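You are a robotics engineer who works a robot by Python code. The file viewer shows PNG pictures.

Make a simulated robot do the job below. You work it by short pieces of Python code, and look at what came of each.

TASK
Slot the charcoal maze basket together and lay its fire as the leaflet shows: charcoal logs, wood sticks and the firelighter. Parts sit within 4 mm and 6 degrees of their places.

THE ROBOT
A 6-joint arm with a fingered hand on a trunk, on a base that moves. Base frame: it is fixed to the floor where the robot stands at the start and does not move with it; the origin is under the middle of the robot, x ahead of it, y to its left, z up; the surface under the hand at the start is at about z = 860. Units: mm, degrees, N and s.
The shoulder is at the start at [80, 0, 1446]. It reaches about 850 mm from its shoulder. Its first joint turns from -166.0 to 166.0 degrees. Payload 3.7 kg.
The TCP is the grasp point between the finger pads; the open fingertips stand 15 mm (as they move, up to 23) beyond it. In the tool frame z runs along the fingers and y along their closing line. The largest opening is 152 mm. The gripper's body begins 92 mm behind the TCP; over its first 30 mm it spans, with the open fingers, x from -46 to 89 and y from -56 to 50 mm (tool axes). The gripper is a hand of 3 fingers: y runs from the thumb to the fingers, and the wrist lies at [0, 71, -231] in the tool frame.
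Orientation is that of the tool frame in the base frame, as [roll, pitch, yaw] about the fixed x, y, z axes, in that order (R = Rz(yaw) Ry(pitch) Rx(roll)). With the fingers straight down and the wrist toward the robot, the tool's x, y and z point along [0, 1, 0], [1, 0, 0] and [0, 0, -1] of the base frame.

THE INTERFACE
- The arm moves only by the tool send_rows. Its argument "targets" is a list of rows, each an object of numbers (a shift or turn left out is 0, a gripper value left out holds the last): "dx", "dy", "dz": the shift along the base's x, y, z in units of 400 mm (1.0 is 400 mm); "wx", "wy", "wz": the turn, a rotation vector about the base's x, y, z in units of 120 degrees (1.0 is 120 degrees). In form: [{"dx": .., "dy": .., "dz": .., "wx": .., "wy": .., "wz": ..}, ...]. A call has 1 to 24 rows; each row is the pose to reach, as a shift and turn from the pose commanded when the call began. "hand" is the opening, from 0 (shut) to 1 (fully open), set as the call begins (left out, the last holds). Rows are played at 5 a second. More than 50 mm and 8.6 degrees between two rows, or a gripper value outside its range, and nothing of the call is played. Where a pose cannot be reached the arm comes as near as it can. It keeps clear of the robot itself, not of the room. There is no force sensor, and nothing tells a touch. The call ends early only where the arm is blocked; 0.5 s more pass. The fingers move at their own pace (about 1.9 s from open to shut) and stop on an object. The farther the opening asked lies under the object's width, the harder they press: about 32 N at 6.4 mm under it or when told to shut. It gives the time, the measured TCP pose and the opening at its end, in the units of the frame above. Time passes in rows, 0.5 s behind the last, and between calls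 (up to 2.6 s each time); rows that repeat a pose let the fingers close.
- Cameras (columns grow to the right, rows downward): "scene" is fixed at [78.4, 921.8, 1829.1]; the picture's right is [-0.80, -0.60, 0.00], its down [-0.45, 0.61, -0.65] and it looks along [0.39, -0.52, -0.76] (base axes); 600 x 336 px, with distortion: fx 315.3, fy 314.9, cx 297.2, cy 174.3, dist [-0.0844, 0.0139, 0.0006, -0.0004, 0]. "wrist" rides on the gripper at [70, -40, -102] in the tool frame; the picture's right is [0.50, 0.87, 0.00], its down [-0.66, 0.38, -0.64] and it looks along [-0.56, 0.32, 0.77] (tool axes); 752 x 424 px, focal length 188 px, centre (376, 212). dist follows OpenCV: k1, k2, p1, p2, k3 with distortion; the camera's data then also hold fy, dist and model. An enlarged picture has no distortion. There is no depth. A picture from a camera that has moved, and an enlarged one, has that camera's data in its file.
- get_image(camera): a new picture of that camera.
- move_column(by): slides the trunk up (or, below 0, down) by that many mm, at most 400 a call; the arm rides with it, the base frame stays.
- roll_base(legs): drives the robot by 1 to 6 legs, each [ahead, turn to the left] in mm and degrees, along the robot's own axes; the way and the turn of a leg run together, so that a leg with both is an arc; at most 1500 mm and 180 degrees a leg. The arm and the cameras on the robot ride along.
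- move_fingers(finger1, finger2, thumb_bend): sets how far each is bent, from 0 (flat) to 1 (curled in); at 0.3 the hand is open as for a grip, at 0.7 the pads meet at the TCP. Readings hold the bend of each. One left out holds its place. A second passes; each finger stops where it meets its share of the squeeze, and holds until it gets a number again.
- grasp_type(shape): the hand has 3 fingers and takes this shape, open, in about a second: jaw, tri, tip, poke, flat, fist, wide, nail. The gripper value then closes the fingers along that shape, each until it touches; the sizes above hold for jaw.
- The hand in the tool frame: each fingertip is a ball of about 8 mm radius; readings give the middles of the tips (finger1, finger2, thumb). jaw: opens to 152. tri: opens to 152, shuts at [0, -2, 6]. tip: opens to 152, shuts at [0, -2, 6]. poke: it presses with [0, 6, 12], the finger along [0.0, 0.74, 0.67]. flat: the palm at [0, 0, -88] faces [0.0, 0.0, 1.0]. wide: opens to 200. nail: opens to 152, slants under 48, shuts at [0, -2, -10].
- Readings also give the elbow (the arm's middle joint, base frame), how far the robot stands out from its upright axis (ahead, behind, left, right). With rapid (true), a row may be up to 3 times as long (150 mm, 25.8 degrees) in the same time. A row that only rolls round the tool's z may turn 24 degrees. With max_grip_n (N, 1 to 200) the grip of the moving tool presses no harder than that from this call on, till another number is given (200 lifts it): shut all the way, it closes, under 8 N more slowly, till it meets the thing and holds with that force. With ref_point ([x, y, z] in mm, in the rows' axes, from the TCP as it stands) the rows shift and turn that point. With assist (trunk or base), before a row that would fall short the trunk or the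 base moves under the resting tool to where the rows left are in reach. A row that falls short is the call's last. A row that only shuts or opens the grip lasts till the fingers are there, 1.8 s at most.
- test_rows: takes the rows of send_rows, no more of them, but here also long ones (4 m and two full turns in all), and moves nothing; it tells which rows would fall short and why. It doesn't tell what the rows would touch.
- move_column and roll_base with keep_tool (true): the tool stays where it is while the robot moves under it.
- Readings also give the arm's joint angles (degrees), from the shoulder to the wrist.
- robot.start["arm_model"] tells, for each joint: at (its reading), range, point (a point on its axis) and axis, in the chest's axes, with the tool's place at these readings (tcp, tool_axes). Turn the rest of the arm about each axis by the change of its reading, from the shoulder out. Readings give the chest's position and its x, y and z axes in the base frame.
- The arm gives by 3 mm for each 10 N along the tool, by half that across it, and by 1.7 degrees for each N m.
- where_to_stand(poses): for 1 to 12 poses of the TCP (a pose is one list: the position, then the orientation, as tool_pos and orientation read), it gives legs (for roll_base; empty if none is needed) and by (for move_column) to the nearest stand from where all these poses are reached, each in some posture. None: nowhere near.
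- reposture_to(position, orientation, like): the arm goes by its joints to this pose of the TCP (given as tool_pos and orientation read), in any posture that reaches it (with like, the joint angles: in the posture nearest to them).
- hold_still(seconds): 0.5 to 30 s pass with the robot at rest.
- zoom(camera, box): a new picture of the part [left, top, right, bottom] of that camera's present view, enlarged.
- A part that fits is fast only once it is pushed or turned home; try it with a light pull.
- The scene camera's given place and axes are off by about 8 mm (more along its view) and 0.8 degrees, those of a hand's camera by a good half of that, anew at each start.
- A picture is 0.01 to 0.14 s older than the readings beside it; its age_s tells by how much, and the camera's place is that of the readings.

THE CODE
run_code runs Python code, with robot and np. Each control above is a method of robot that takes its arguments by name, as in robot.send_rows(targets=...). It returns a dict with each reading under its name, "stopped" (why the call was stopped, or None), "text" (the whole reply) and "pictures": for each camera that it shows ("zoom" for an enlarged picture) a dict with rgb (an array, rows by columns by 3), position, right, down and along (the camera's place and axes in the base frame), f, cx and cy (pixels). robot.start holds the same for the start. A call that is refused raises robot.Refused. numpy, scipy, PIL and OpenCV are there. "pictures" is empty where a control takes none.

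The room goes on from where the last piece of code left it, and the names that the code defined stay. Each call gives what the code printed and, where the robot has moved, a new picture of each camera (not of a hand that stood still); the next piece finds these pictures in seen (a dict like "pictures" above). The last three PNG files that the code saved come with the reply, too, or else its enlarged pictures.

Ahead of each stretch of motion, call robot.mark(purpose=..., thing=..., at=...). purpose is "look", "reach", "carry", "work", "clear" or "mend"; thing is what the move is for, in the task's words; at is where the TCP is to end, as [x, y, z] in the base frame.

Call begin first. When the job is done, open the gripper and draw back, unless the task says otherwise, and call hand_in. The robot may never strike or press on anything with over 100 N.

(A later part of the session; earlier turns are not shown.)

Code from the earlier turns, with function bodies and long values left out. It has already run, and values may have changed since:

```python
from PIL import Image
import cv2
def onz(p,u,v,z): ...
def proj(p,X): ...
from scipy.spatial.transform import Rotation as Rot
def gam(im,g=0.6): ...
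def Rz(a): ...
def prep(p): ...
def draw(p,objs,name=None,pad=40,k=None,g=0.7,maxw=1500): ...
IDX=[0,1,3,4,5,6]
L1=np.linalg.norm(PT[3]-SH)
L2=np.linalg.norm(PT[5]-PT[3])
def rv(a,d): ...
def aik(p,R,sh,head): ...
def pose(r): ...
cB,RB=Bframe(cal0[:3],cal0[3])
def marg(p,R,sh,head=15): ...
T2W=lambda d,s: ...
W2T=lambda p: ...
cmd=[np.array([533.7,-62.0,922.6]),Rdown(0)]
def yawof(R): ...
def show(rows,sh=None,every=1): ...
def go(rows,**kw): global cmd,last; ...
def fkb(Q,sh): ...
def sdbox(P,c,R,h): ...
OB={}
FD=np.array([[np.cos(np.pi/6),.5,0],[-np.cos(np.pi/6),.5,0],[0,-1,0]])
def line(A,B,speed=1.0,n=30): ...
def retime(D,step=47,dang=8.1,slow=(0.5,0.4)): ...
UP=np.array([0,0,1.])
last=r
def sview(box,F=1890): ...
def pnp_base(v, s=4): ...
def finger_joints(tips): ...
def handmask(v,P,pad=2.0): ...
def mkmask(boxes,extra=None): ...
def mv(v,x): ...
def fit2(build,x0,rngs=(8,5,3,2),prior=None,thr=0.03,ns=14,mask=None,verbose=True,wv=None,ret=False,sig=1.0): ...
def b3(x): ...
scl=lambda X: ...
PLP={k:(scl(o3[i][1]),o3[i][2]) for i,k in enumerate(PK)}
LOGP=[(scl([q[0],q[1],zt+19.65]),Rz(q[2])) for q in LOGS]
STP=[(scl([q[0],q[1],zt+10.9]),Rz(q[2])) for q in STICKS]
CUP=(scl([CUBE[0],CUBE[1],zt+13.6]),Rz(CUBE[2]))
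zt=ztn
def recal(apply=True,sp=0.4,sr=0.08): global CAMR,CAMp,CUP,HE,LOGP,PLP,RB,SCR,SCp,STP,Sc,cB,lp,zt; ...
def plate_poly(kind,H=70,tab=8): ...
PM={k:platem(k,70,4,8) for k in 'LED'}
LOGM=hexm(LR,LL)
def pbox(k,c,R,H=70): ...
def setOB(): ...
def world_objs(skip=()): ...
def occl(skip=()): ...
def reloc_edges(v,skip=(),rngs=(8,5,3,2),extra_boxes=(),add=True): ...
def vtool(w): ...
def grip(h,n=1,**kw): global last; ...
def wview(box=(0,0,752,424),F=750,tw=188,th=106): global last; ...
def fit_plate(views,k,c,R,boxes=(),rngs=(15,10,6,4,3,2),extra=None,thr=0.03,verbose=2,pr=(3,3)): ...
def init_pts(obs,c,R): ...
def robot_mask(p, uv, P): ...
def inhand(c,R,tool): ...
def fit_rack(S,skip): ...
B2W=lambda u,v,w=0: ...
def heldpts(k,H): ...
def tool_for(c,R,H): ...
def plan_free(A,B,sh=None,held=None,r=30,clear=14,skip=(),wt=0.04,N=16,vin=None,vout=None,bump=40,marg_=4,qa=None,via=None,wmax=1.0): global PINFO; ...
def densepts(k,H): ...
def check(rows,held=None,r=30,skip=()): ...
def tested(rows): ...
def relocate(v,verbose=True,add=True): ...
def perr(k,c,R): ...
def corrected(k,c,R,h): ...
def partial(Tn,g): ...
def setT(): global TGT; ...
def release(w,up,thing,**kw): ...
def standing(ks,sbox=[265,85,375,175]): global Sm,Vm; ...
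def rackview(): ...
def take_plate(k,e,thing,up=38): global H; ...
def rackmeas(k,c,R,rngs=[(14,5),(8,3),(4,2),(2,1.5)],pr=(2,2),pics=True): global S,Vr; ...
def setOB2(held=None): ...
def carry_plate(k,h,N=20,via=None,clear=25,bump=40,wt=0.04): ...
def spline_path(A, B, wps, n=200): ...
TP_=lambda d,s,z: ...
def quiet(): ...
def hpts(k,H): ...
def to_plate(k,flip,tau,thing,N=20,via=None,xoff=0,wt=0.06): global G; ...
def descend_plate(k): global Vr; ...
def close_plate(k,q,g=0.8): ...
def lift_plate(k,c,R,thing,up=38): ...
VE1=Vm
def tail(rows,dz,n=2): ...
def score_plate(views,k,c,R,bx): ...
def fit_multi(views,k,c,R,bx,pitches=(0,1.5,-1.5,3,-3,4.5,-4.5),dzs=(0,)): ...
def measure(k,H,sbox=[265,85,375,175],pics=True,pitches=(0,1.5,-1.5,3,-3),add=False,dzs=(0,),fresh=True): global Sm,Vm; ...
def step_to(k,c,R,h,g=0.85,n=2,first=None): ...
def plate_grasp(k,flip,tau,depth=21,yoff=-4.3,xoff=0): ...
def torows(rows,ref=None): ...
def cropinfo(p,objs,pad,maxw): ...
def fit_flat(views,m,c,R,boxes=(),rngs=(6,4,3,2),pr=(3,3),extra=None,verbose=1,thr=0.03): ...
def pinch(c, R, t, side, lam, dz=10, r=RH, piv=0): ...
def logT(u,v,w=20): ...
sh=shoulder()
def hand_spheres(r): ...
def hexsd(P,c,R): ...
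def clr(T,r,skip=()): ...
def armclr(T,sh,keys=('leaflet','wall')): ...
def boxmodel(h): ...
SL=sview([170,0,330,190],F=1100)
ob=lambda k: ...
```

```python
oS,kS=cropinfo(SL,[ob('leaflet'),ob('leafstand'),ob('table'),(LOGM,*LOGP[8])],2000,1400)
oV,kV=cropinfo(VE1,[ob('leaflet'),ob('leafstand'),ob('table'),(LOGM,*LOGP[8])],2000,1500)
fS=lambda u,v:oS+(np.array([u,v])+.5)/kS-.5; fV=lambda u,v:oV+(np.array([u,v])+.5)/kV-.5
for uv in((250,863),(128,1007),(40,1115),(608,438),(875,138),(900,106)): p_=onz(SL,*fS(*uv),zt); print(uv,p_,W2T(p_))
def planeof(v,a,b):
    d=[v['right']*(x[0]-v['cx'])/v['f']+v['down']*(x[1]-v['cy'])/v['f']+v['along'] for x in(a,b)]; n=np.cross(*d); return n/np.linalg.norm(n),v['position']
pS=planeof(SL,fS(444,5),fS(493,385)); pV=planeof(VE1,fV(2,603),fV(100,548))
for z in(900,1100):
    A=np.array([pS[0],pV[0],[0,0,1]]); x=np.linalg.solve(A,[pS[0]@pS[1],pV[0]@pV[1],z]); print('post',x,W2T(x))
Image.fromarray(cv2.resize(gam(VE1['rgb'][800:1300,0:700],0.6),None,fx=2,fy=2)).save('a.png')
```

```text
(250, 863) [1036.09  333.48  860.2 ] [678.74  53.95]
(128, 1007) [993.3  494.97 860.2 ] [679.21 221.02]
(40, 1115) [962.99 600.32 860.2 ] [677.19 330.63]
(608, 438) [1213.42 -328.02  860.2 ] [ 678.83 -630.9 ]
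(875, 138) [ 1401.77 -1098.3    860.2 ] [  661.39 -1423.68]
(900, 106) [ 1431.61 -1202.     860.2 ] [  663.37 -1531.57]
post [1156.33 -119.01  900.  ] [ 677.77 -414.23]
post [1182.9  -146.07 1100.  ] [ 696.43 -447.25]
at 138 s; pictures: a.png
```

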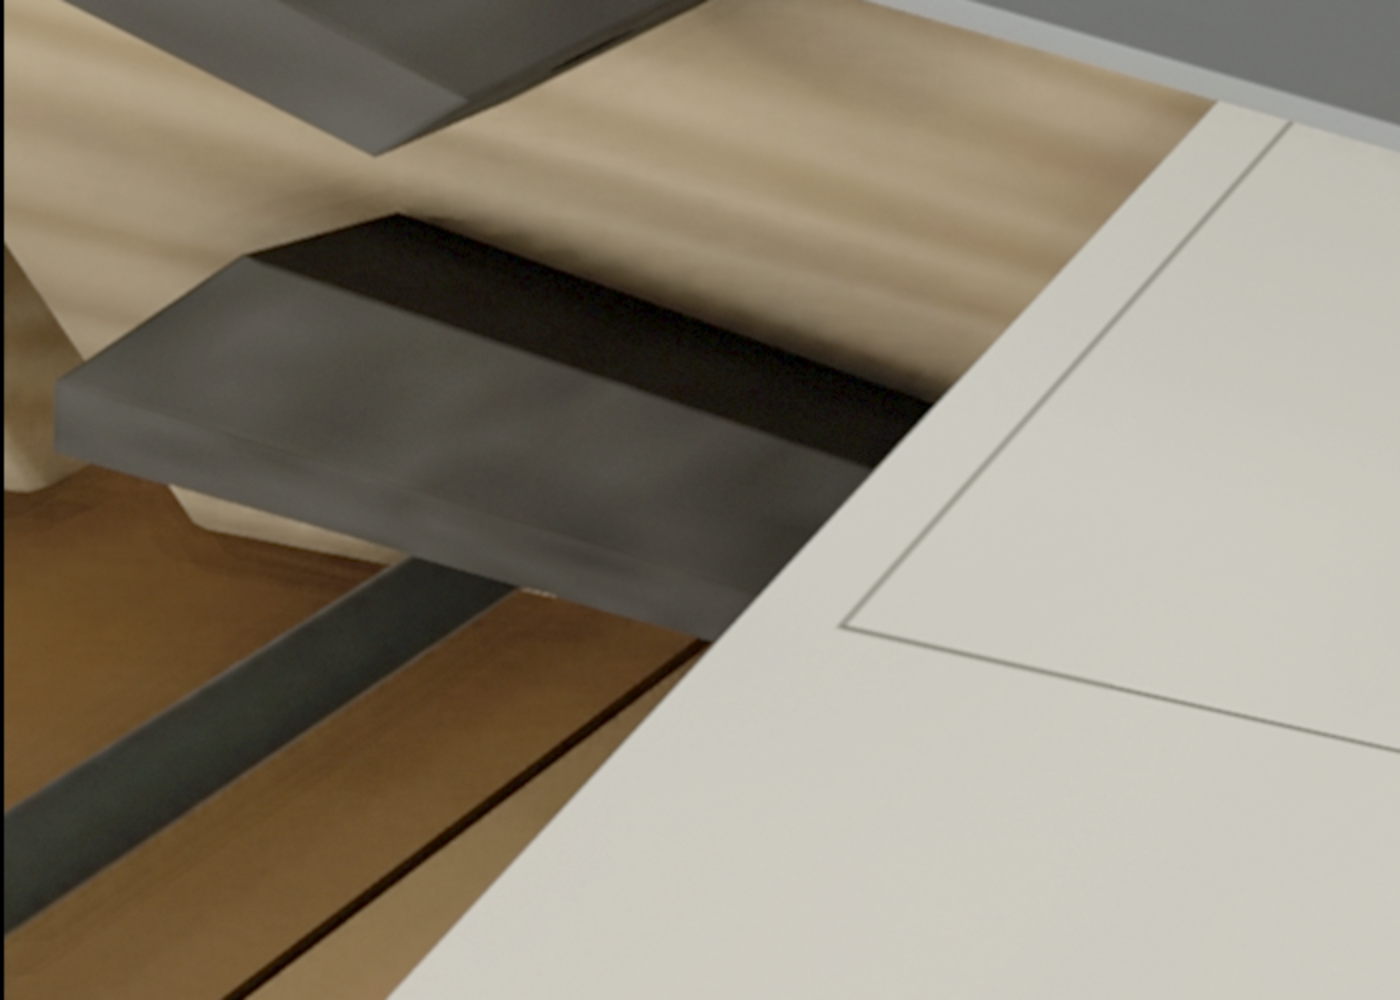

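```python
Rt0=Rz(14.7)
POST=T2W(662,-387)
def setOB3(held=None):
    setOB2(); OB['wall']=(np.r_[T2W(729,170)[:2],1300],OB['wall'][1],OB['wall'][2]); OB['post']=(np.r_[POST[:2],1300],Rt0,np.array([14,14,450.]))
    OB['table']=(np.r_[T2W(339.5,W2T(OB['table'][0])[1])[:2],zt-50],OB['table'][1],np.array([339.5,620,50.]))
    OB['D2']=pbox('D2',*PLP['D2'])
    if held: OB.pop(held,None)
def hexboxes(c,R): return [(c,R@rv(np.array([1.,0,0]),a),np.array([42.6,11.2,19.5])) for a in(0,60,120)]
def occl3(skip=()):
    b=[pbox(k,*PLP[k]) for k in PLP]+[OB['base'],OB['leaflet']]
    for i,q_ in enumerate(LOGP):
        if 'log%d'%i not in skip: b+=hexboxes(*q_)
    b+=[(c,R,np.array([49,10.2,10.2])) for i,(c,R) in enumerate(STP) if 'stick%d'%i not in skip]
    if 'cube' not in skip: b.append((CUP[0],CUP[1],np.full(3,13.)))
    return b
def fit_obj(views,m,c,R,boxes=(),rngs=(16,10,6,4,3,2),pr=(3,3),thr=0.03,verbose=1):
    for v in views: prep(v)
    mk=lambda x:(c+R@x[:3],R@Rot.from_rotvec(np.radians(x[3:])).as_matrix())
    x=fit2(lambda x:(views,[(m,*mk(x))]),np.zeros(6),rngs=rngs,mask=mkmask(list(boxes),robot_mask),prior=lambda x:np.r_[x[:3]/pr[0],x[3:]/pr[1]],verbose=verbose,ns=30,thr=thr)
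    print('obj corr',x); return mk(x)
def reloc_walls(v,boxes,rngs=(12,8,5,3,2)):
    prep(v); o=[(PM[k[0]],*PLP[k]) for k in PLP]
    x=fit2(lambda x:([mv(v,x)],o),np.zeros(6),rngs=rngs,mask=mkmask(boxes),prior=lambda x:np.r_[x[:3]/1.5,x[3:6]/0.15],ns=16); print('cam corr',x)
    return mv(v,x)
def logpts(Hh): return Hh[0]+np.vstack([LOGM[0],LOGM[0][:6]*[0,1,1],LOGM[0]*[0.5,1,1]])@Hh[1].T
def rep(r):
    p,R=pose(r); print('t',r['time'],'pos',p,'err',p-cmd[0],'rot',np.degrees(Rot.from_matrix(R@cmd[1].T).as_rotvec()),'w',r['width'],'stop',r['stopped'])
    print('  r',(np.array(r['fingertips'])*FD).sum(1),'z',np.array(r['fingertips'])[:,2],'q',np.array(r['joint angles'])[IDX].round(0))
def check3(rows,r,heldpts=None,skip=(),A=None):
    seq=[tuple(A or cmd)]+list(rows); out=[]
    for a,b in zip(seq[:-1],seq[1:]):
        best=(1e9,'')
        for p,R,_ in line(a,b,n=5)[1:]:
            best=min(best,clr((p,R),r,skip))
            if heldpts is not None:
                W=p+heldpts@R.T
                for k,o in OB.items():
                    if k not in skip and k!='fat': best=min(best,((hexsd(W,o[0],o[1]) if k.startswith('log') else sdbox(W,*o)).min(),'h:'+k))
        out.append('%.0f%s'%best)
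    print('clear:',' '.join(out))
def plan_reach(name,Gp,r,pre=None,up=48,N=16,via=None,bump=15,wt=0.05,clear=14,slow=(0.45,0.12),sh=None,dirup=None):
    setOB3(); A=pre[-1][:2] if pre else tuple(cmd); Gu=(Gp[0]+(UP if dirup is None else dirup)*up,Gp[1])
    D=plan_free(A,Gu,r=r,clear=clear,vin=-(UP if dirup is None else dirup),N=N,bump=bump,via=via,wt=wt,sh=sh)
    rows=retime((pre or [])+D+line(Gu,Gp,0.42),slow=slow,dang=8.45,step=49); print(len(rows),'rows'); check3(rows,r); return rows
JOB={}
def job(i,t,side,lam,u,v,pside):
    dz=16.3 if u==0 else 10.5
    JOB.update(i=i,name='log%d'%i,t=t,side=side,lam=lam,u=u,v=v,pside=pside,dz=dz,G=pinch(*LOGP[i],t,side,lam,dz))
    JOB['H0']=inhand(*LOGP[i],JOB['G']); JOB['Rp']=RB@Rz(0 if side==pside else 180)
    print('psi pick %.0f place %.0f'%(yawof(JOB['G'][1]),yawof(tool_for(B2W(u,v,20),JOB['Rp'],JOB['H0'])[1])))
job(3,2,1,10,64,-74,1)
rows=plan_reach('log3',JOB['G'],67); show(rows,every=2); tested(rows)
```

```text
psi pick -126 place -163
free: {'len': 387.3, 'rot': 38.3, 'tilt': 10.0, 'clear': 3.7, 'ends': 3.7, 'mid': 13.9, 'jm': 11.7}
13 rows
clear: 15D1 21D2 25D2 22E1 22D1 31D1 24E1 20L1 30L1 22log3 9log3 7log3 7log3
0 [642. -58. 984.] T [ 197. -223.] yaw -161 tilt 0 (array([  78.,    5.,  108.,   41., -103.,  111.]), 12)
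2 [667.  27. 988.] T [ 243. -146.] yaw -153 tilt 2 (array([  67.,   -3.,  118.,   43., -102.,  115.]), 13)
4 [687. 118. 991.] T [285. -64.] yaw -144 tilt 5 (array([ 52., -10., 124.,  43., -96., 119.]), 19)
6 [702. 209. 993.] T [323.  20.] yaw -135 tilt 8 (array([ 33., -13., 127.,  41., -88., 126.]), 20)
8 [714. 271. 958.] T [352.  77.] yaw -127 tilt 10 (array([ 20., -13., 118.,  42., -77., 123.]), 29)
10 [714. 272. 920.] T [352.  77.] yaw -126 tilt 10 (array([ 20., -13., 110.,  44., -71., 116.]), 37)
12 [714. 272. 902.] T [352.  77.] yaw -126 tilt 10 (array([ 20., -13., 106.,  45., -69., 113.]), 41)
at 138 s; pictures: scene, wrist
```

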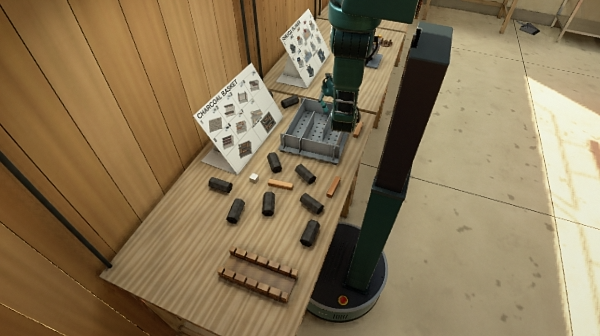

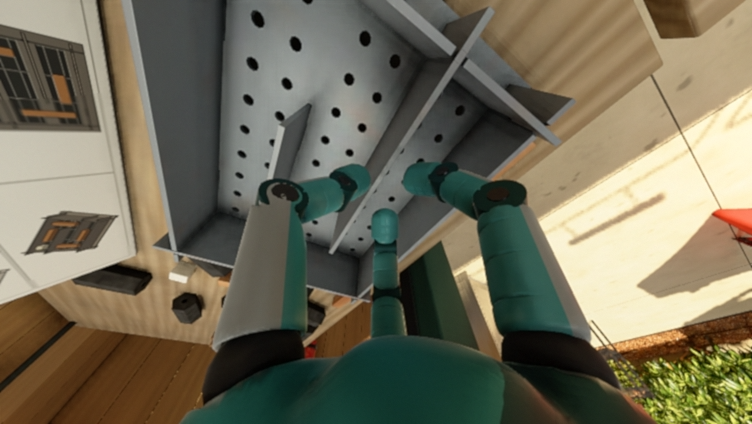

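```python
WOPEN=118
def inhand_meas(m,c0,R0,skip,sbox=None,pics=True,pr=(3,3),rngs=(20,14,8,5,3,2)):
    global Vm
    Vm=wview((0,0,752,370)); pt,Rt=Vm['tool']
    c,R=fit_obj([Vm],m,c0,R0,boxes=occl3(skip),rngs=rngs,pr=pr); Hh=inhand(c,R,(pt,Rt))
    print('in hand - plan',Hh[0]-JOB['H0'][0],'(object axes',JOB['H0'][1].T@(Hh[0]-JOB['H0'][0]),') rot',np.degrees(Rot.from_matrix(JOB['H0'][1].T@Hh[1]).as_rotvec()))
    if pics: draw(Vm,[(m,c,R)],'a.png',pad=150,maxw=1000)
    else: quiet()
    return Hh
robot.mark(purpose='reach',thing='charcoal log',at=JOB['G'][0].tolist())
go(rows,hand=WOPEN/152)
H=inhand_meas(LOGM,*LOGP[JOB['i']],(JOB['name'],))
```

```text
t 140.8 pos [714.7 270.7 901.9] err [ 0.28 -0.82  0.24] rot [-0.15  0.33 -0.22] w 116.9 stop None
  r [67.14 66.6  66.9 ] z [6.1 6.  6.7] q [ 20. -13. 106.  44. -69. 114.]
n 153 med 0.32 inl 0.8 sd 
obj corr [-0.03 -0.78 -0.88  1.69 -0.01 -0.15]
in hand - plan [-0.36 -1.65  1.23] (object axes [-0.36  1.84 -0.93] ) rot [ 2.11 -0.07  0.04]
at 141 s; pictures: scene, wrist, a.png
```

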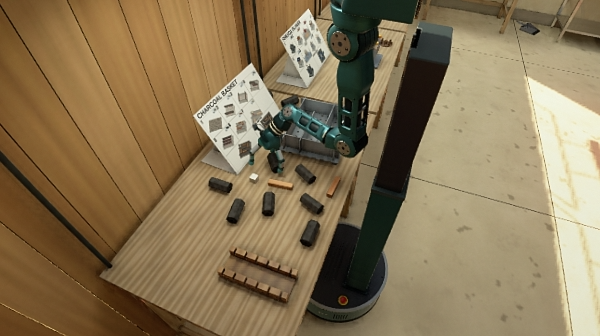

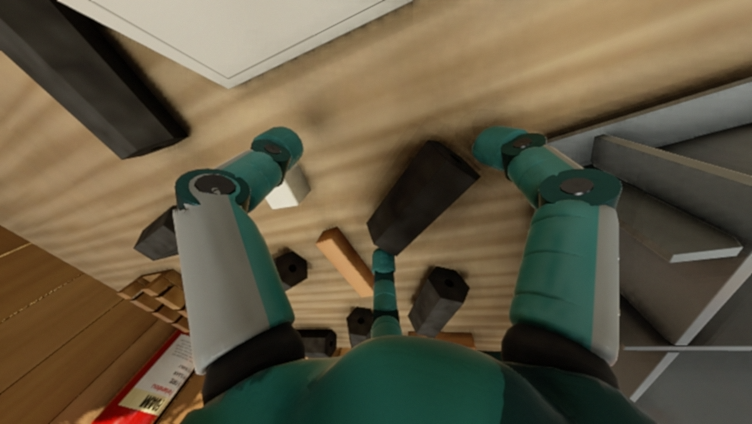

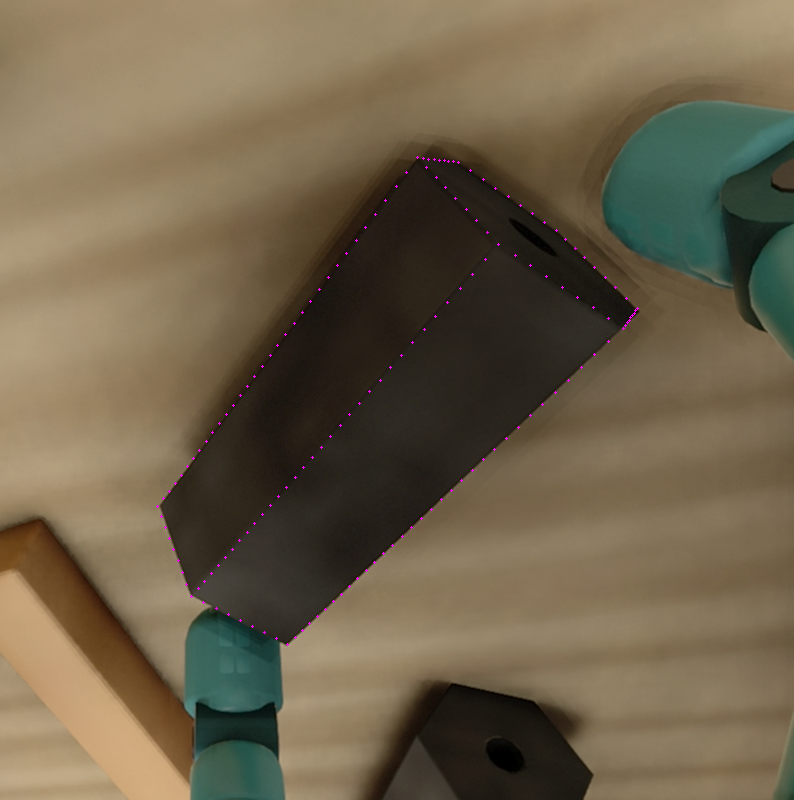

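```python
c0,R0=LOGP[3]; Sx=sview([255,140,295,185]); prep(Sx)
def mk(x): return ((LOGM[0]*[1+x[6]/86.2,1+x[7]/46.1,1+x[8]/39.92],LOGM[1]),c0+R0@x[:3]+[0,0,x[8]/2],R0@Rot.from_rotvec(np.radians(x[3:6])).as_matrix())
for prs in ([3,3,1,.3,.3,2,.01,.01,.01],[3,3,1,.3,.3,2,1,1,1]):
    x=fit2(lambda x:([Vm],[mk(x)]),np.zeros(9),rngs=(10,6,4,3,2),mask=mkmask(occl3(('log3',))),prior=lambda x:x/np.array(prs),ns=40,thr=0.03); print(x)
draw(Vm,[mk(x)],'a.png',pad=40,maxw=1200,g=0.45)
```

```text
n 205 med 0.34 inl 0.81 sd 
[ 0.05 -0.9  -0.49  0.01 -0.07 -0.01 -0.    0.    0.  ]
n 202 med 0.21 inl 0.8 sd 
[ 0.32 -0.72 -0.26 -0.08  0.04 -0.07 -0.5  -0.12  0.2 ]
at 141 s; pictures: a.png
```

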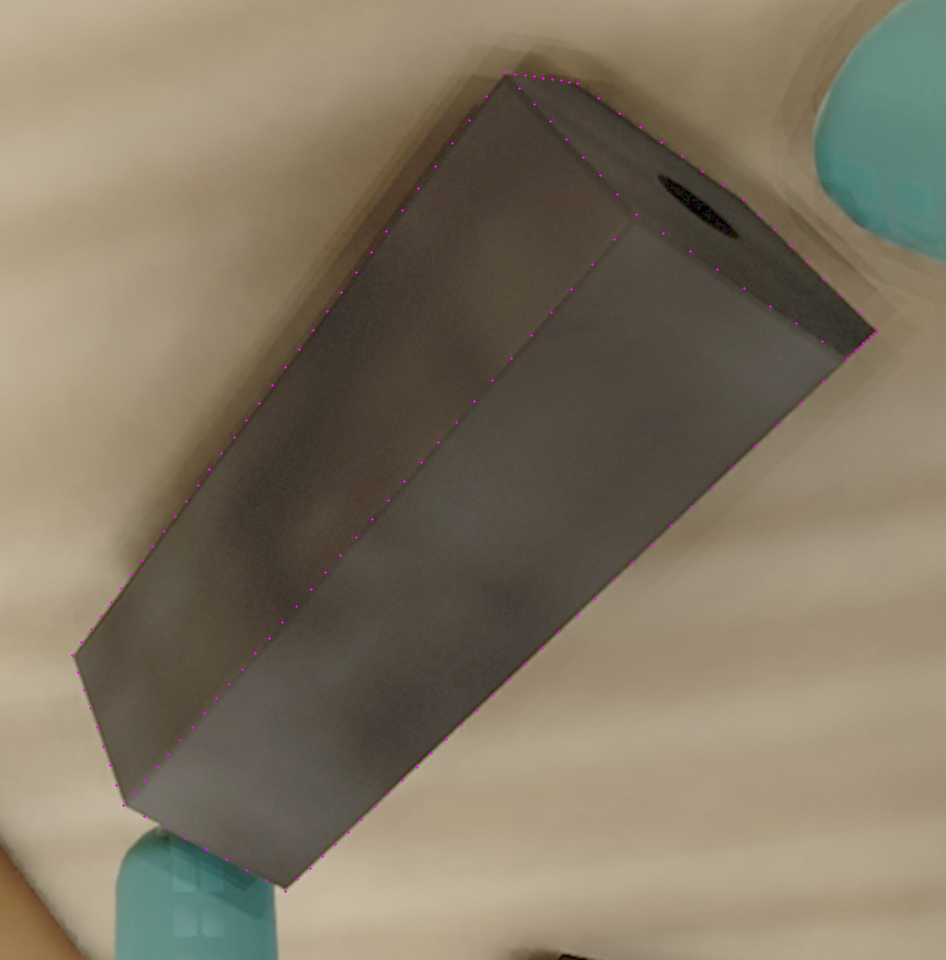

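```python
def close_on(Hh,w,g=0.7,n=2,**kw):
    d=cmd[1]@(Hh[0]-JOB['H0'][0]); yawc=np.degrees(Rot.from_matrix(cmd[1]@Hh[1]@JOB['H0'][1].T@cmd[1].T).as_rotvec())[2]
    cobj=cmd[0]+cmd[1]@JOB['H0'][0]; Rc=Rz(yawc*g); T=(cobj+Rc@(cmd[0]-cobj)+d*g,Rc@cmd[1]); print('shift',d*g,'yaw',yawc*g)
    return go([T]*n,hand=w/152,**kw)
H=inhand(*mk(x*[1,1,1,1,1,1,0,0,0])[1:],Vm['tool'])
close_on(H,97.5)
H=inhand_meas(LOGM,*LOGP[JOB['i']],(JOB['name'],),pr=(3,0.6))
```

```text
shift [ 0.78  1.07 -0.21] yaw 0.08275761102341028
t 141.7 pos [714.3 271.5 901.8] err [-0.86 -1.11  0.36] rot [-0.15  0.33 -0.3 ] w 103.0 stop None
  r [57.65 59.2  60.2 ] z [5.8 5.9 7.8] q [ 19. -13. 106.  44. -69. 114.]
n 125 med 0.39 inl 0.81 sd 
obj corr [-0.77 -0.41 -0.04  0.91 -0.84  0.61]
in hand - plan [ 0.08 -0.36  0.25] (object axes [ 0.08  0.4  -0.18] ) rot [ 1.24 -0.96  0.73]
at 142 s; pictures: scene, wrist, a.png
```

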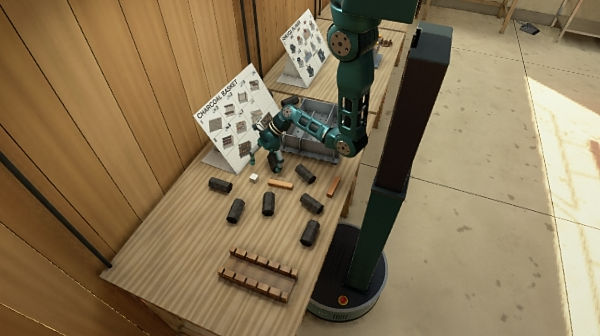

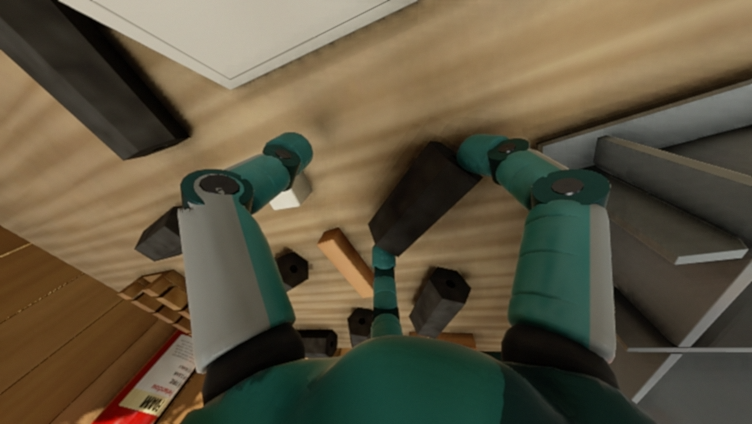

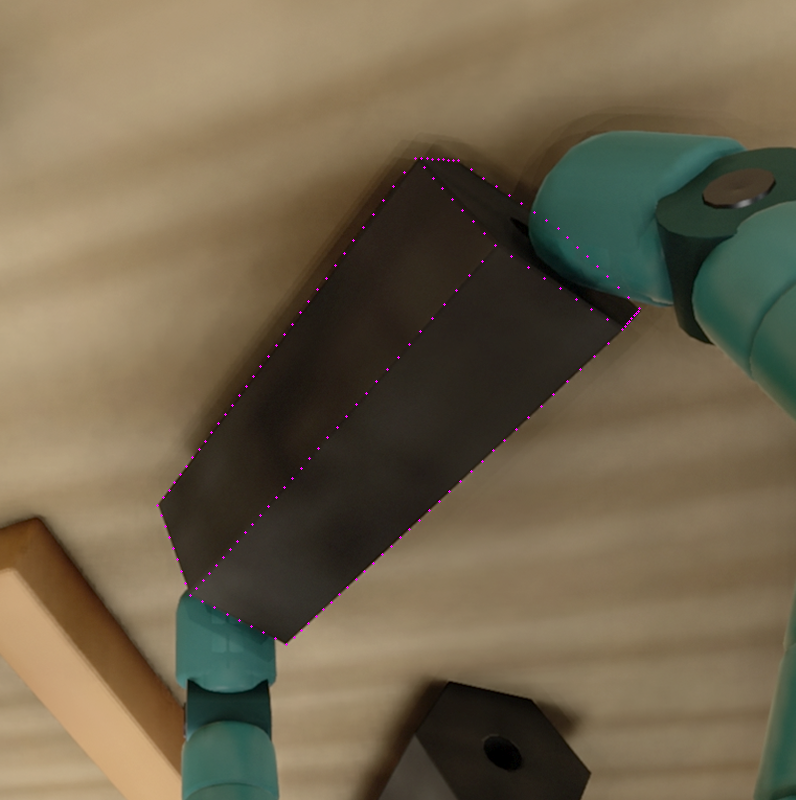

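```python
r_=robot.get_image(camera='wrist'); print(r_['text']); print(last['text'])
V2_=wview((0,0,752,370)); 
o=[(LOGM,*(V2_['tool'][0]+V2_['tool'][1]@H[0],V2_['tool'][1]@H[1]))]
im=gam(V2_['rgb'],0.6).copy(); pt,Rt=V2_['tool']
for F in finger_joints(last['fingertips']):
    for p_,rr in zip(F[:3],(8,10.5,11)):
        P=pt+Rt@p_; uv=proj(V2_,P[None])[0]; cv2.circle(im,tuple(int(a) for a in uv),int(rr*V2_['f']/((P-V2_['position'])@V2_['along'])),(255,0,255),2)
Image.fromarray(im[400:1450,600:2600]).resize((1400,735)).save('a.png')
```

```text
taken
time: 141.7
tool_pos: [714.3, 271.5, 901.8]
orientation: [-170.3, 0.2, -36.4]
width: 103.0
shape: jaw
bend: [0.44, 0.44, 0.42]
fingertips: [[49.6, 29.4, 5.8], [-51.5, 29.2, 5.9], [0.0, -60.2, 7.8]]
joint angles: [19.4, -12.9, 0.0, 105.9, 44.3, -68.7, 114.2]
elbow: [388.4, 204.7, 1137.0]
joints allow a turn about the tool's z of: [40.0, -70.0]
trunk travel left (down, up): [-839.0, 1.0]
robot x, y, heading: [352.9, 181.7, 14.5]
stands out: [460.0, 268.0, 304.0, 304.0]
chest position: [352.9, 182.1, 1479.2]
chest axes: [[0.9672, 0.254, 0.0], [-0.254, 0.9672, 0.0], [0.0, 0.0, 1.0]]
at 142 s; pictures: a.png
```

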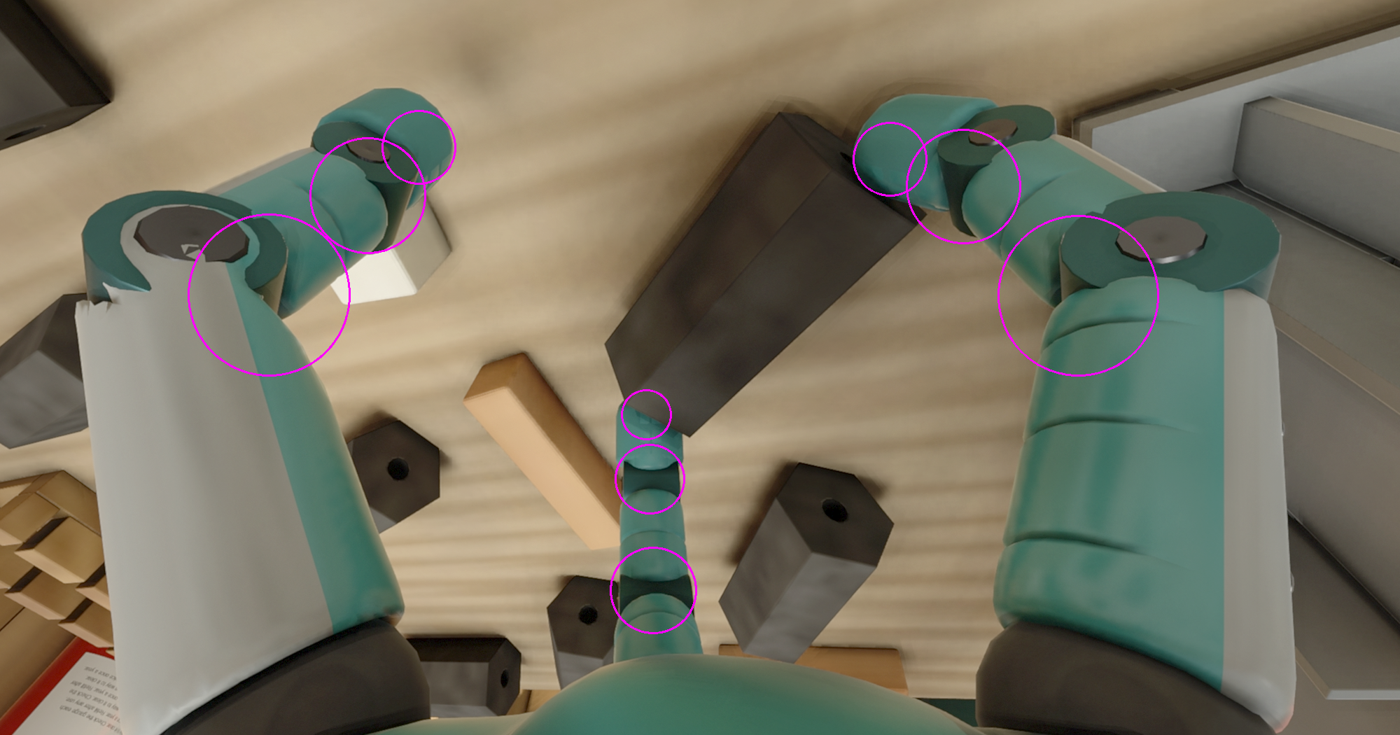

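```python
def knuckle(v,uv,k,off):
    d=v['right']*(uv[0]-v['cx'])/v['f']+v['down']*(uv[1]-v['cy'])/v['f']+v['along']; pt,Rt=v['tool']; d=Rt.T@d; o=Rt.T@(v['position']-pt)
    n=np.cross([0,0,1.],FD[k]); n*=np.sign(n@o); s=(off-n@o)/(n@d); P=o+s*d; return np.round([P@FD[k],P[2]],1)
f_=lambda u,v:(600+u*2000/1400,400+v*1050/735)
for off in(8,10,11.5):
    print(off,'thumb DIP',knuckle(V2_,f_(368,150),2,off),'PIP',knuckle(V2_,f_(192,234),2,off),'| f1 DIP',knuckle(V2_,f_(992,132),0,off),'PIP',knuckle(V2_,f_(1161,239),0,off))
print('DIP housing outer',knuckle(V2_,f_(1055,122),0,10),knuckle(V2_,f_(938,150),0,10),'PIP outer',knuckle(V2_,f_(1279,240),0,10.5),knuckle(V2_,f_(1060,245),0,10.5))
Sx=sview([240,115,300,180]); im=gam(Sx['rgb'],0.6).copy(); k_=2.6; im=cv2.resize(im,None,fx=k_,fy=k_,interpolation=cv2.INTER_CUBIC); pt,Rt=V2_['tool']
for F in finger_joints(last['fingertips']):
    for p_,rr in zip(F[:4],(8,10.5,11,12)):
        P=pt+Rt@p_; uv=(proj(Sx,P[None])[0]+.5)*k_-.5; cv2.circle(im,tuple(int(a) for a in uv),int(k_*rr*Sx['f']/((P-Sx['position'])@Sx['along'])),(255,0,255),1)
Image.fromarray(im).save('a.png'); Image.fromarray(cv2.resize(gam(V2_['rgb'][480:900,1750:2500],0.6),None,fx=1.8,fy=1.8,interpolation=cv2.INTER_CUBIC)).save('b.png')
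```

```text
8 thumb DIP [ 64.4 -14.9] PIP [ 72.4 -48.7] | f1 DIP [ 69.6 -13.3] PIP [ 71.  -48.6]
10 thumb DIP [ 63.7 -18.1] PIP [ 71.4 -50.7] | f1 DIP [ 68.4 -16.2] PIP [ 69.8 -50.4]
11.5 thumb DIP [ 63.1 -20.5] PIP [ 70.6 -52.1] | f1 DIP [ 67.5 -18.4] PIP [ 68.9 -51.7]
DIP housing outer [ 75.2 -20.8] [ 60.6 -14.4] PIP outer [ 76.2 -56.3] [ 61.8 -46.2]
at 142 s; pictures: a.png, b.png
```

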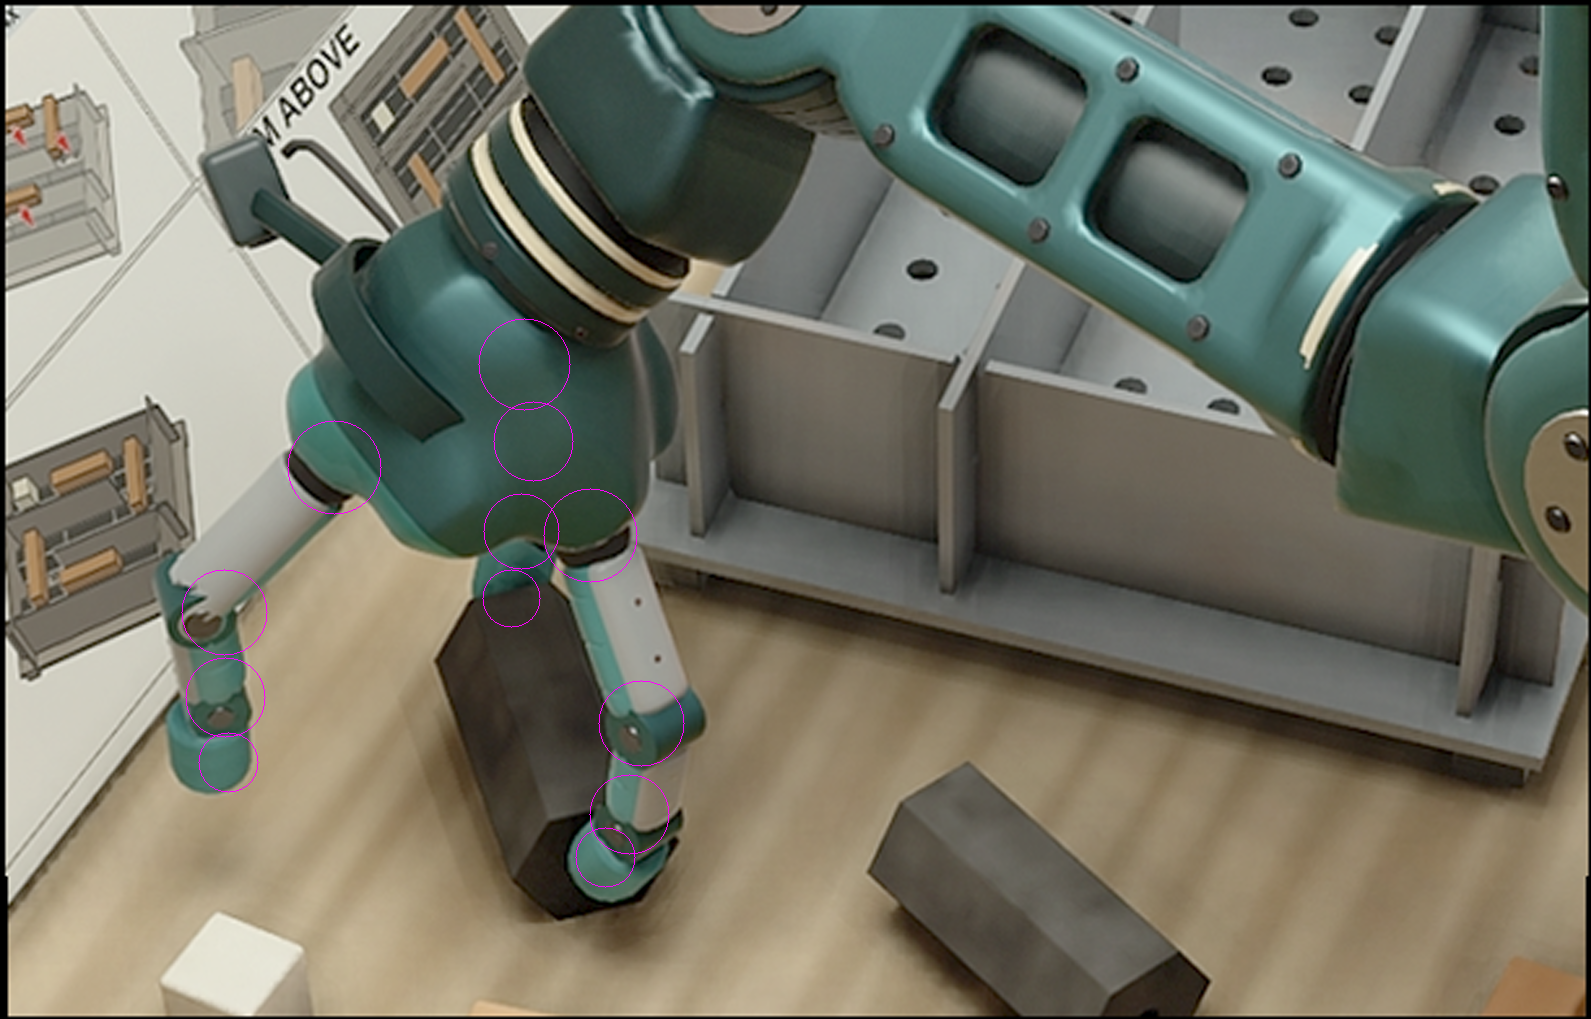

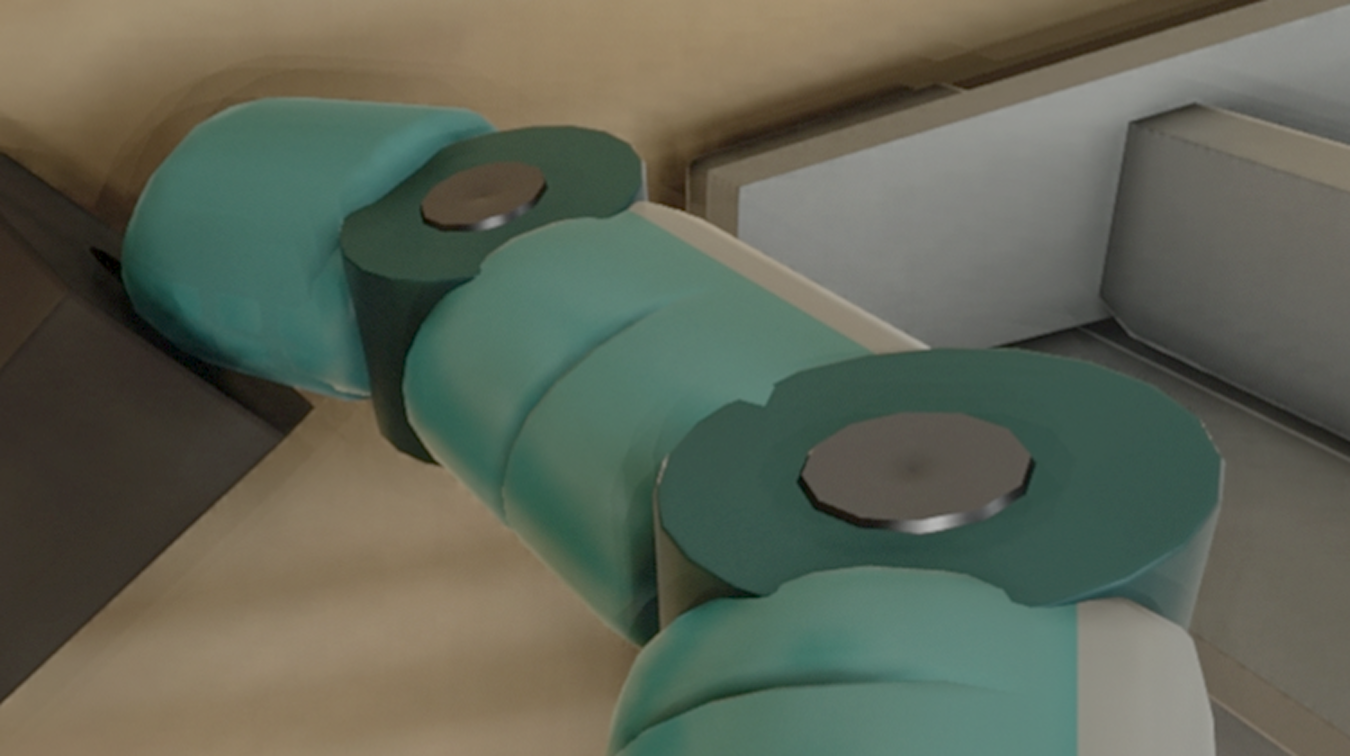

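```python
def finger_joints(tips):
    out=[]
    for k,t in enumerate(np.array(tips)):
        r=t@FD[k]; rs=[31,60.2 if k==2 else 58,84]; Q=lambda y:np.polyval(np.polyfit(rs,y,2),r)
        dip=(Q([40,63.7,80.4]),Q([-15.5,-18,-16.8])) if k==2 else (Q([46.6,68.4,80.4]),Q([-11.3,-16.2,-16.8]))
        pip=(Q([58.2,70.8,68.9]),Q([-43.2,-50.5,-49.2]))
        out.append([t]+[FD[k]*a+[0,0,b] for a,b in(dip,pip,(38.5,-92.4))])
    return np.array(out)
_HS={}
def hand_spheres(r):
    key=tuple(np.round(np.broadcast_to(r,3),1))
    if key in _HS: return _HS[key]
    rs=np.broadcast_to(r,3); P=[];Rr=[]
    for k,F in enumerate(finger_joints([FD[k]*rs[k]+[0,0,6] for k in range(3)])):
        e=(F[0]-F[1])/np.linalg.norm(F[0]-F[1]); P.append(F[0]); Rr.append(8.); F=F.copy(); F[0]=F[0]-e*2.5+FD[k]*1.5
        for (a,b),(ra,rb),n in zip(zip(F[:-1],F[1:]),((10,10),(10,10),(11,12)),(4,5,6)):
            for s in np.linspace(0,1,n+1)[:-1]: P.append(a+(b-a)*s); Rr.append(ra+(rb-ra)*s)
        P+=[F[1],F[2],F[3]]; Rr+=[12,12.5,14]
    P+=[[0,0,-135],[0,10,-160],[63,-44,-108],[0,35,-190],[0,71,-231]]; Rr+=[55,52,22,45,55]
    _HS[key]=np.array(P,float),np.array(Rr,float); return _HS[key]
def hide_tips(v,P,pad=2.0): return True
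JOB['u']=58
def mark_carry(thing):
    robot.mark(purpose='carry',thing=thing,at=tool_for(B2W(JOB['u'],JOB['v'],JOB.get('w',20)),JOB['Rp'],JOB['H0'])[0].tolist())
mark_carry('charcoal log')
go(retime(line(cmd,(cmd[0]+[0,0,25],cmd[1]),0.3),slow=(0.14,0.25)))
H=inhand_meas(LOGM,cmd[0]+cmd[1]@H[0],cmd[1]@H[1],(JOB['name'],),pr=(3,2))
```

```text
t 143.3 pos [713.6 273.9 924.6] err [-1.56  1.29 -1.84] rot [-0.23  0.39  0.2 ] w 98.3 stop None
  r [57.65 57.44 57.6 ] z [5.8 6.6 6.1] q [ 19. -13. 111.  43. -72. 118.]
n 50 med 0.18 inl 0.76 sd 
obj corr [3.99 4.03 9.37 1.44 2.02 0.17]
in hand - plan [ 5.36 -5.89 -9.14] (object axes [ 5.36  4.21 10.03] ) rot [2.91 1.05 0.74]
at 143 s; pictures: scene, wrist, a.png
```

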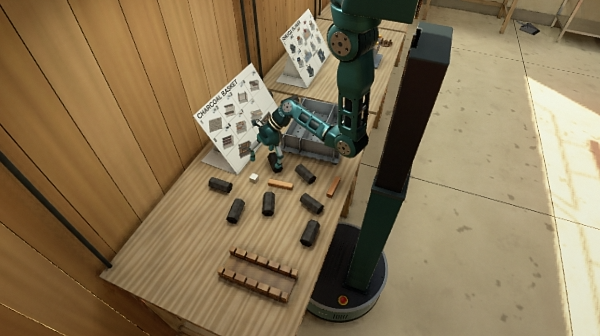

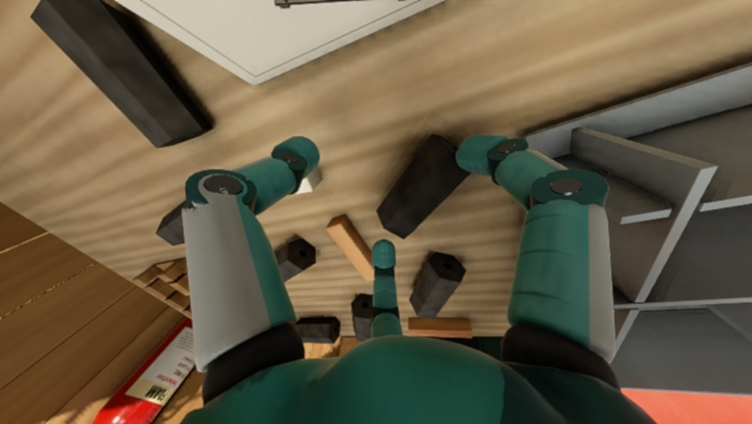

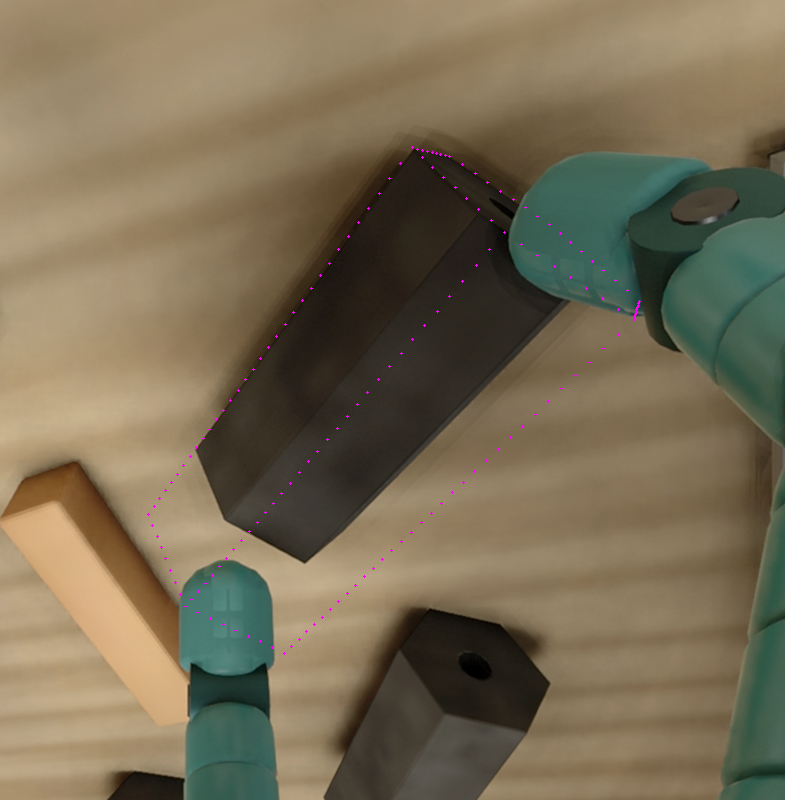

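```python
H=inhand_meas(LOGM,*LOGP[3],('log3',),pr=(3,0.6))
print(Vm['tool'][0]+Vm['tool'][1]@H[0]-LOGP[3][0], last['bend'])
```

```text
n 130 med 0.45 inl 0.86 sd 
obj corr [-0.26 -2.18 -0.25  1.45  0.15  0.84]
in hand - plan [ 1.23  7.59 23.42] (object axes [  1.23  -3.41 -24.39] ) rot [1.69 0.15 0.55]
[-1.5  -1.6  -0.25] [0.44, 0.44, 0.45]
at 143 s; pictures: a.png
```

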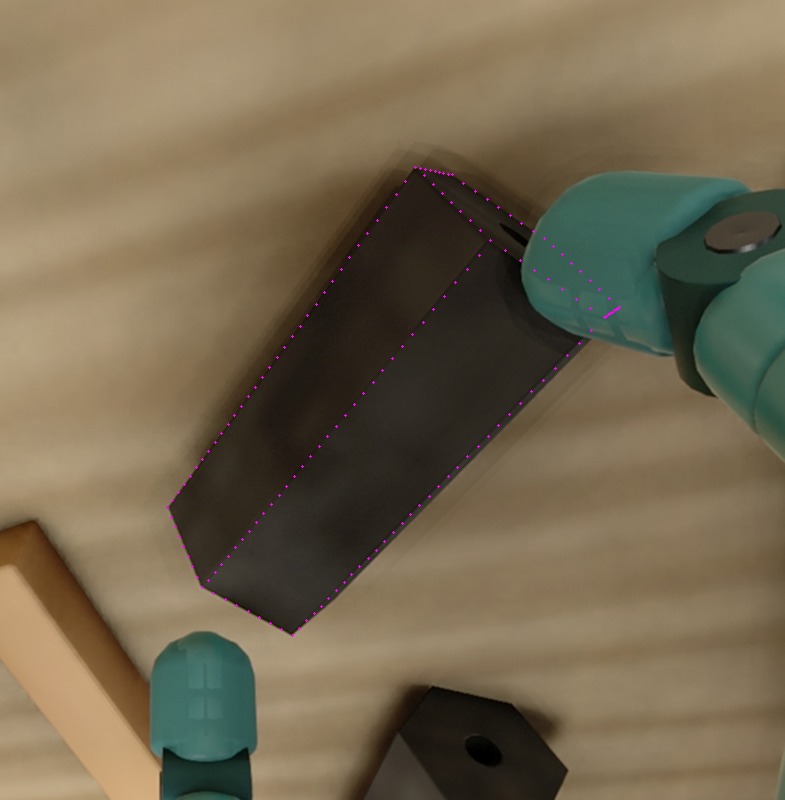

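```python
cl=cmd[0]+cmd[1]@H[0]; Rl=cmd[1]@H[1]; Rl=Rz(np.degrees(np.arctan2(Rl[1,0],Rl[0,0])))
Gn=pinch(cl,Rl,JOB['t'],JOB['side'],JOB['lam'],JOB['dz']); Gn=(JOB['G'][0]+(Gn[0]-JOB['G'][0])*0.6,Gn[1]); print(Gn[0]-JOB['G'][0])
robot.mark(purpose='mend',thing='charcoal log',at=Gn[0].tolist())
go([(cmd[0]+(Gn[0]-cmd[0])*[1,1,f],Gn[1]) for f in(0.1,0.55,0.9,1.0)],hand=114/152)
H=inhand_meas(LOGM,*LOGP[3],('log3',),pr=(3,0.6),pics=False)
def bend(r): return 0.3+(84-r)/190
def fingers(rs):
    global last
    kw={n:float(bend(r)) for n,r in zip(('finger1','finger2','thumb_bend'),rs) if r is not None}
    last=robot.move_fingers(**kw); rep(last); print('  bend',last['bend']); return last
fingers([51,51,56])
H=inhand_meas(LOGM,*LOGP[3],('log3',),pr=(3,1))
```

```text
[-0.29 -1.33  0.24]
t 144.4 pos [715.3 270.8 901.1] err [ 1.17  0.61 -0.79] rot [0.01 0.36 0.24] w 111.2 stop None
  r [64.98 64.66 65.2 ] z [6.1 5.8 5.7] q [ 20. -13. 106.  45. -70. 113.]
n 150 med 0.39 inl 0.75 sd 
obj corr [-1.03 -2.65 -0.26  0.24 -0.41  1.16]
in hand - plan [-0.33  1.49 -0.33] (object axes [-0.33 -1.52  0.07] ) rot [ 0.54 -0.32  0.41]
t 145.5 pos [715.1 270.9 900.9] err [ 0.97  0.71 -0.99] rot [0.01 0.36 0.24] w 84.3 stop None
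  r [56.39 55.71 58.  ] z [5.2 5.1 5.8] q [ 20. -13. 106.  45. -70. 113.]
  bend [0.45, 0.45, 0.44]
n 123 med 0.25 inl 0.82 sd 
obj corr [-0.01 -1.05  0.28  1.25 -1.18  1.19]
in hand - plan [ 0.94 -0.2  -0.81] (object axes [0.94 0.05 0.83] ) rot [ 1.53 -1.1   0.44]
at 146 s; pictures: scene, wrist, z.png, a.png
```

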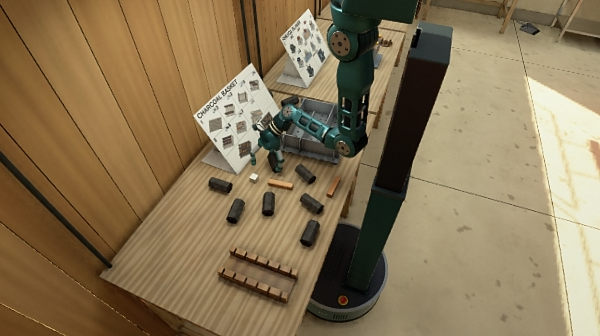

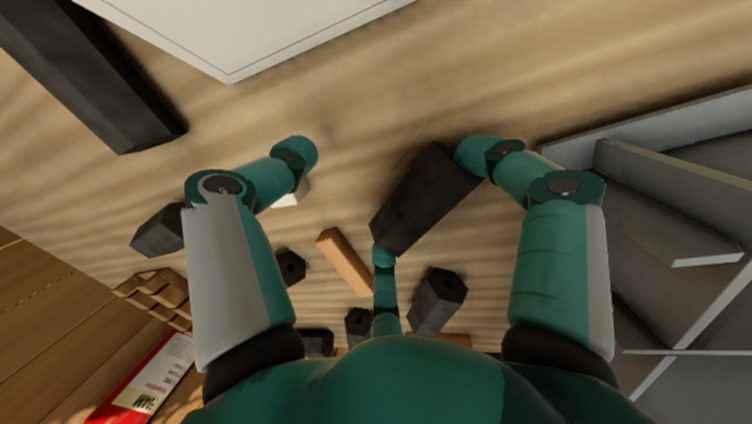

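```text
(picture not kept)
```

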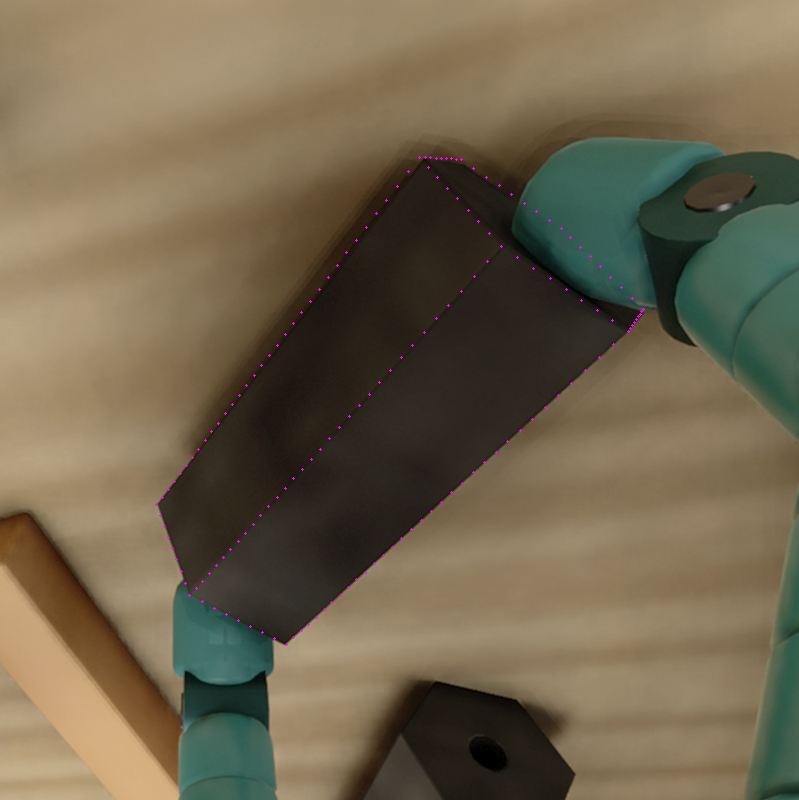

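```python
mark_carry('charcoal log'); Hp=H
go(retime(line(cmd,(cmd[0]+[0,0,25],cmd[1]),0.3),slow=(0.14,0.25)))
H=inhand_meas(LOGM,cmd[0]+cmd[1]@H[0],cmd[1]@H[1],(JOB['name'],),pr=(3,2))
```

```text
t 146.6 pos [713.  271.1 926.8] err [-1.13  0.91 -0.09] rot [0.01 0.36 0.24] w 84.3 stop None
  r [56.39 55.71 58.  ] z [5.2 5.1 5.8] q [ 20. -13. 112.  44. -74. 117.]
n 123 med 0.15 inl 0.95 sd 
obj corr [-2.58 -2.27 -1.    1.03  1.32 -0.8 ]
in hand - plan [0.73 0.3  0.35] (object axes [ 0.73 -0.23 -0.4 ] ) rot [ 2.8   0.18 -0.52]
at 147 s; pictures: scene, wrist, a.png
```

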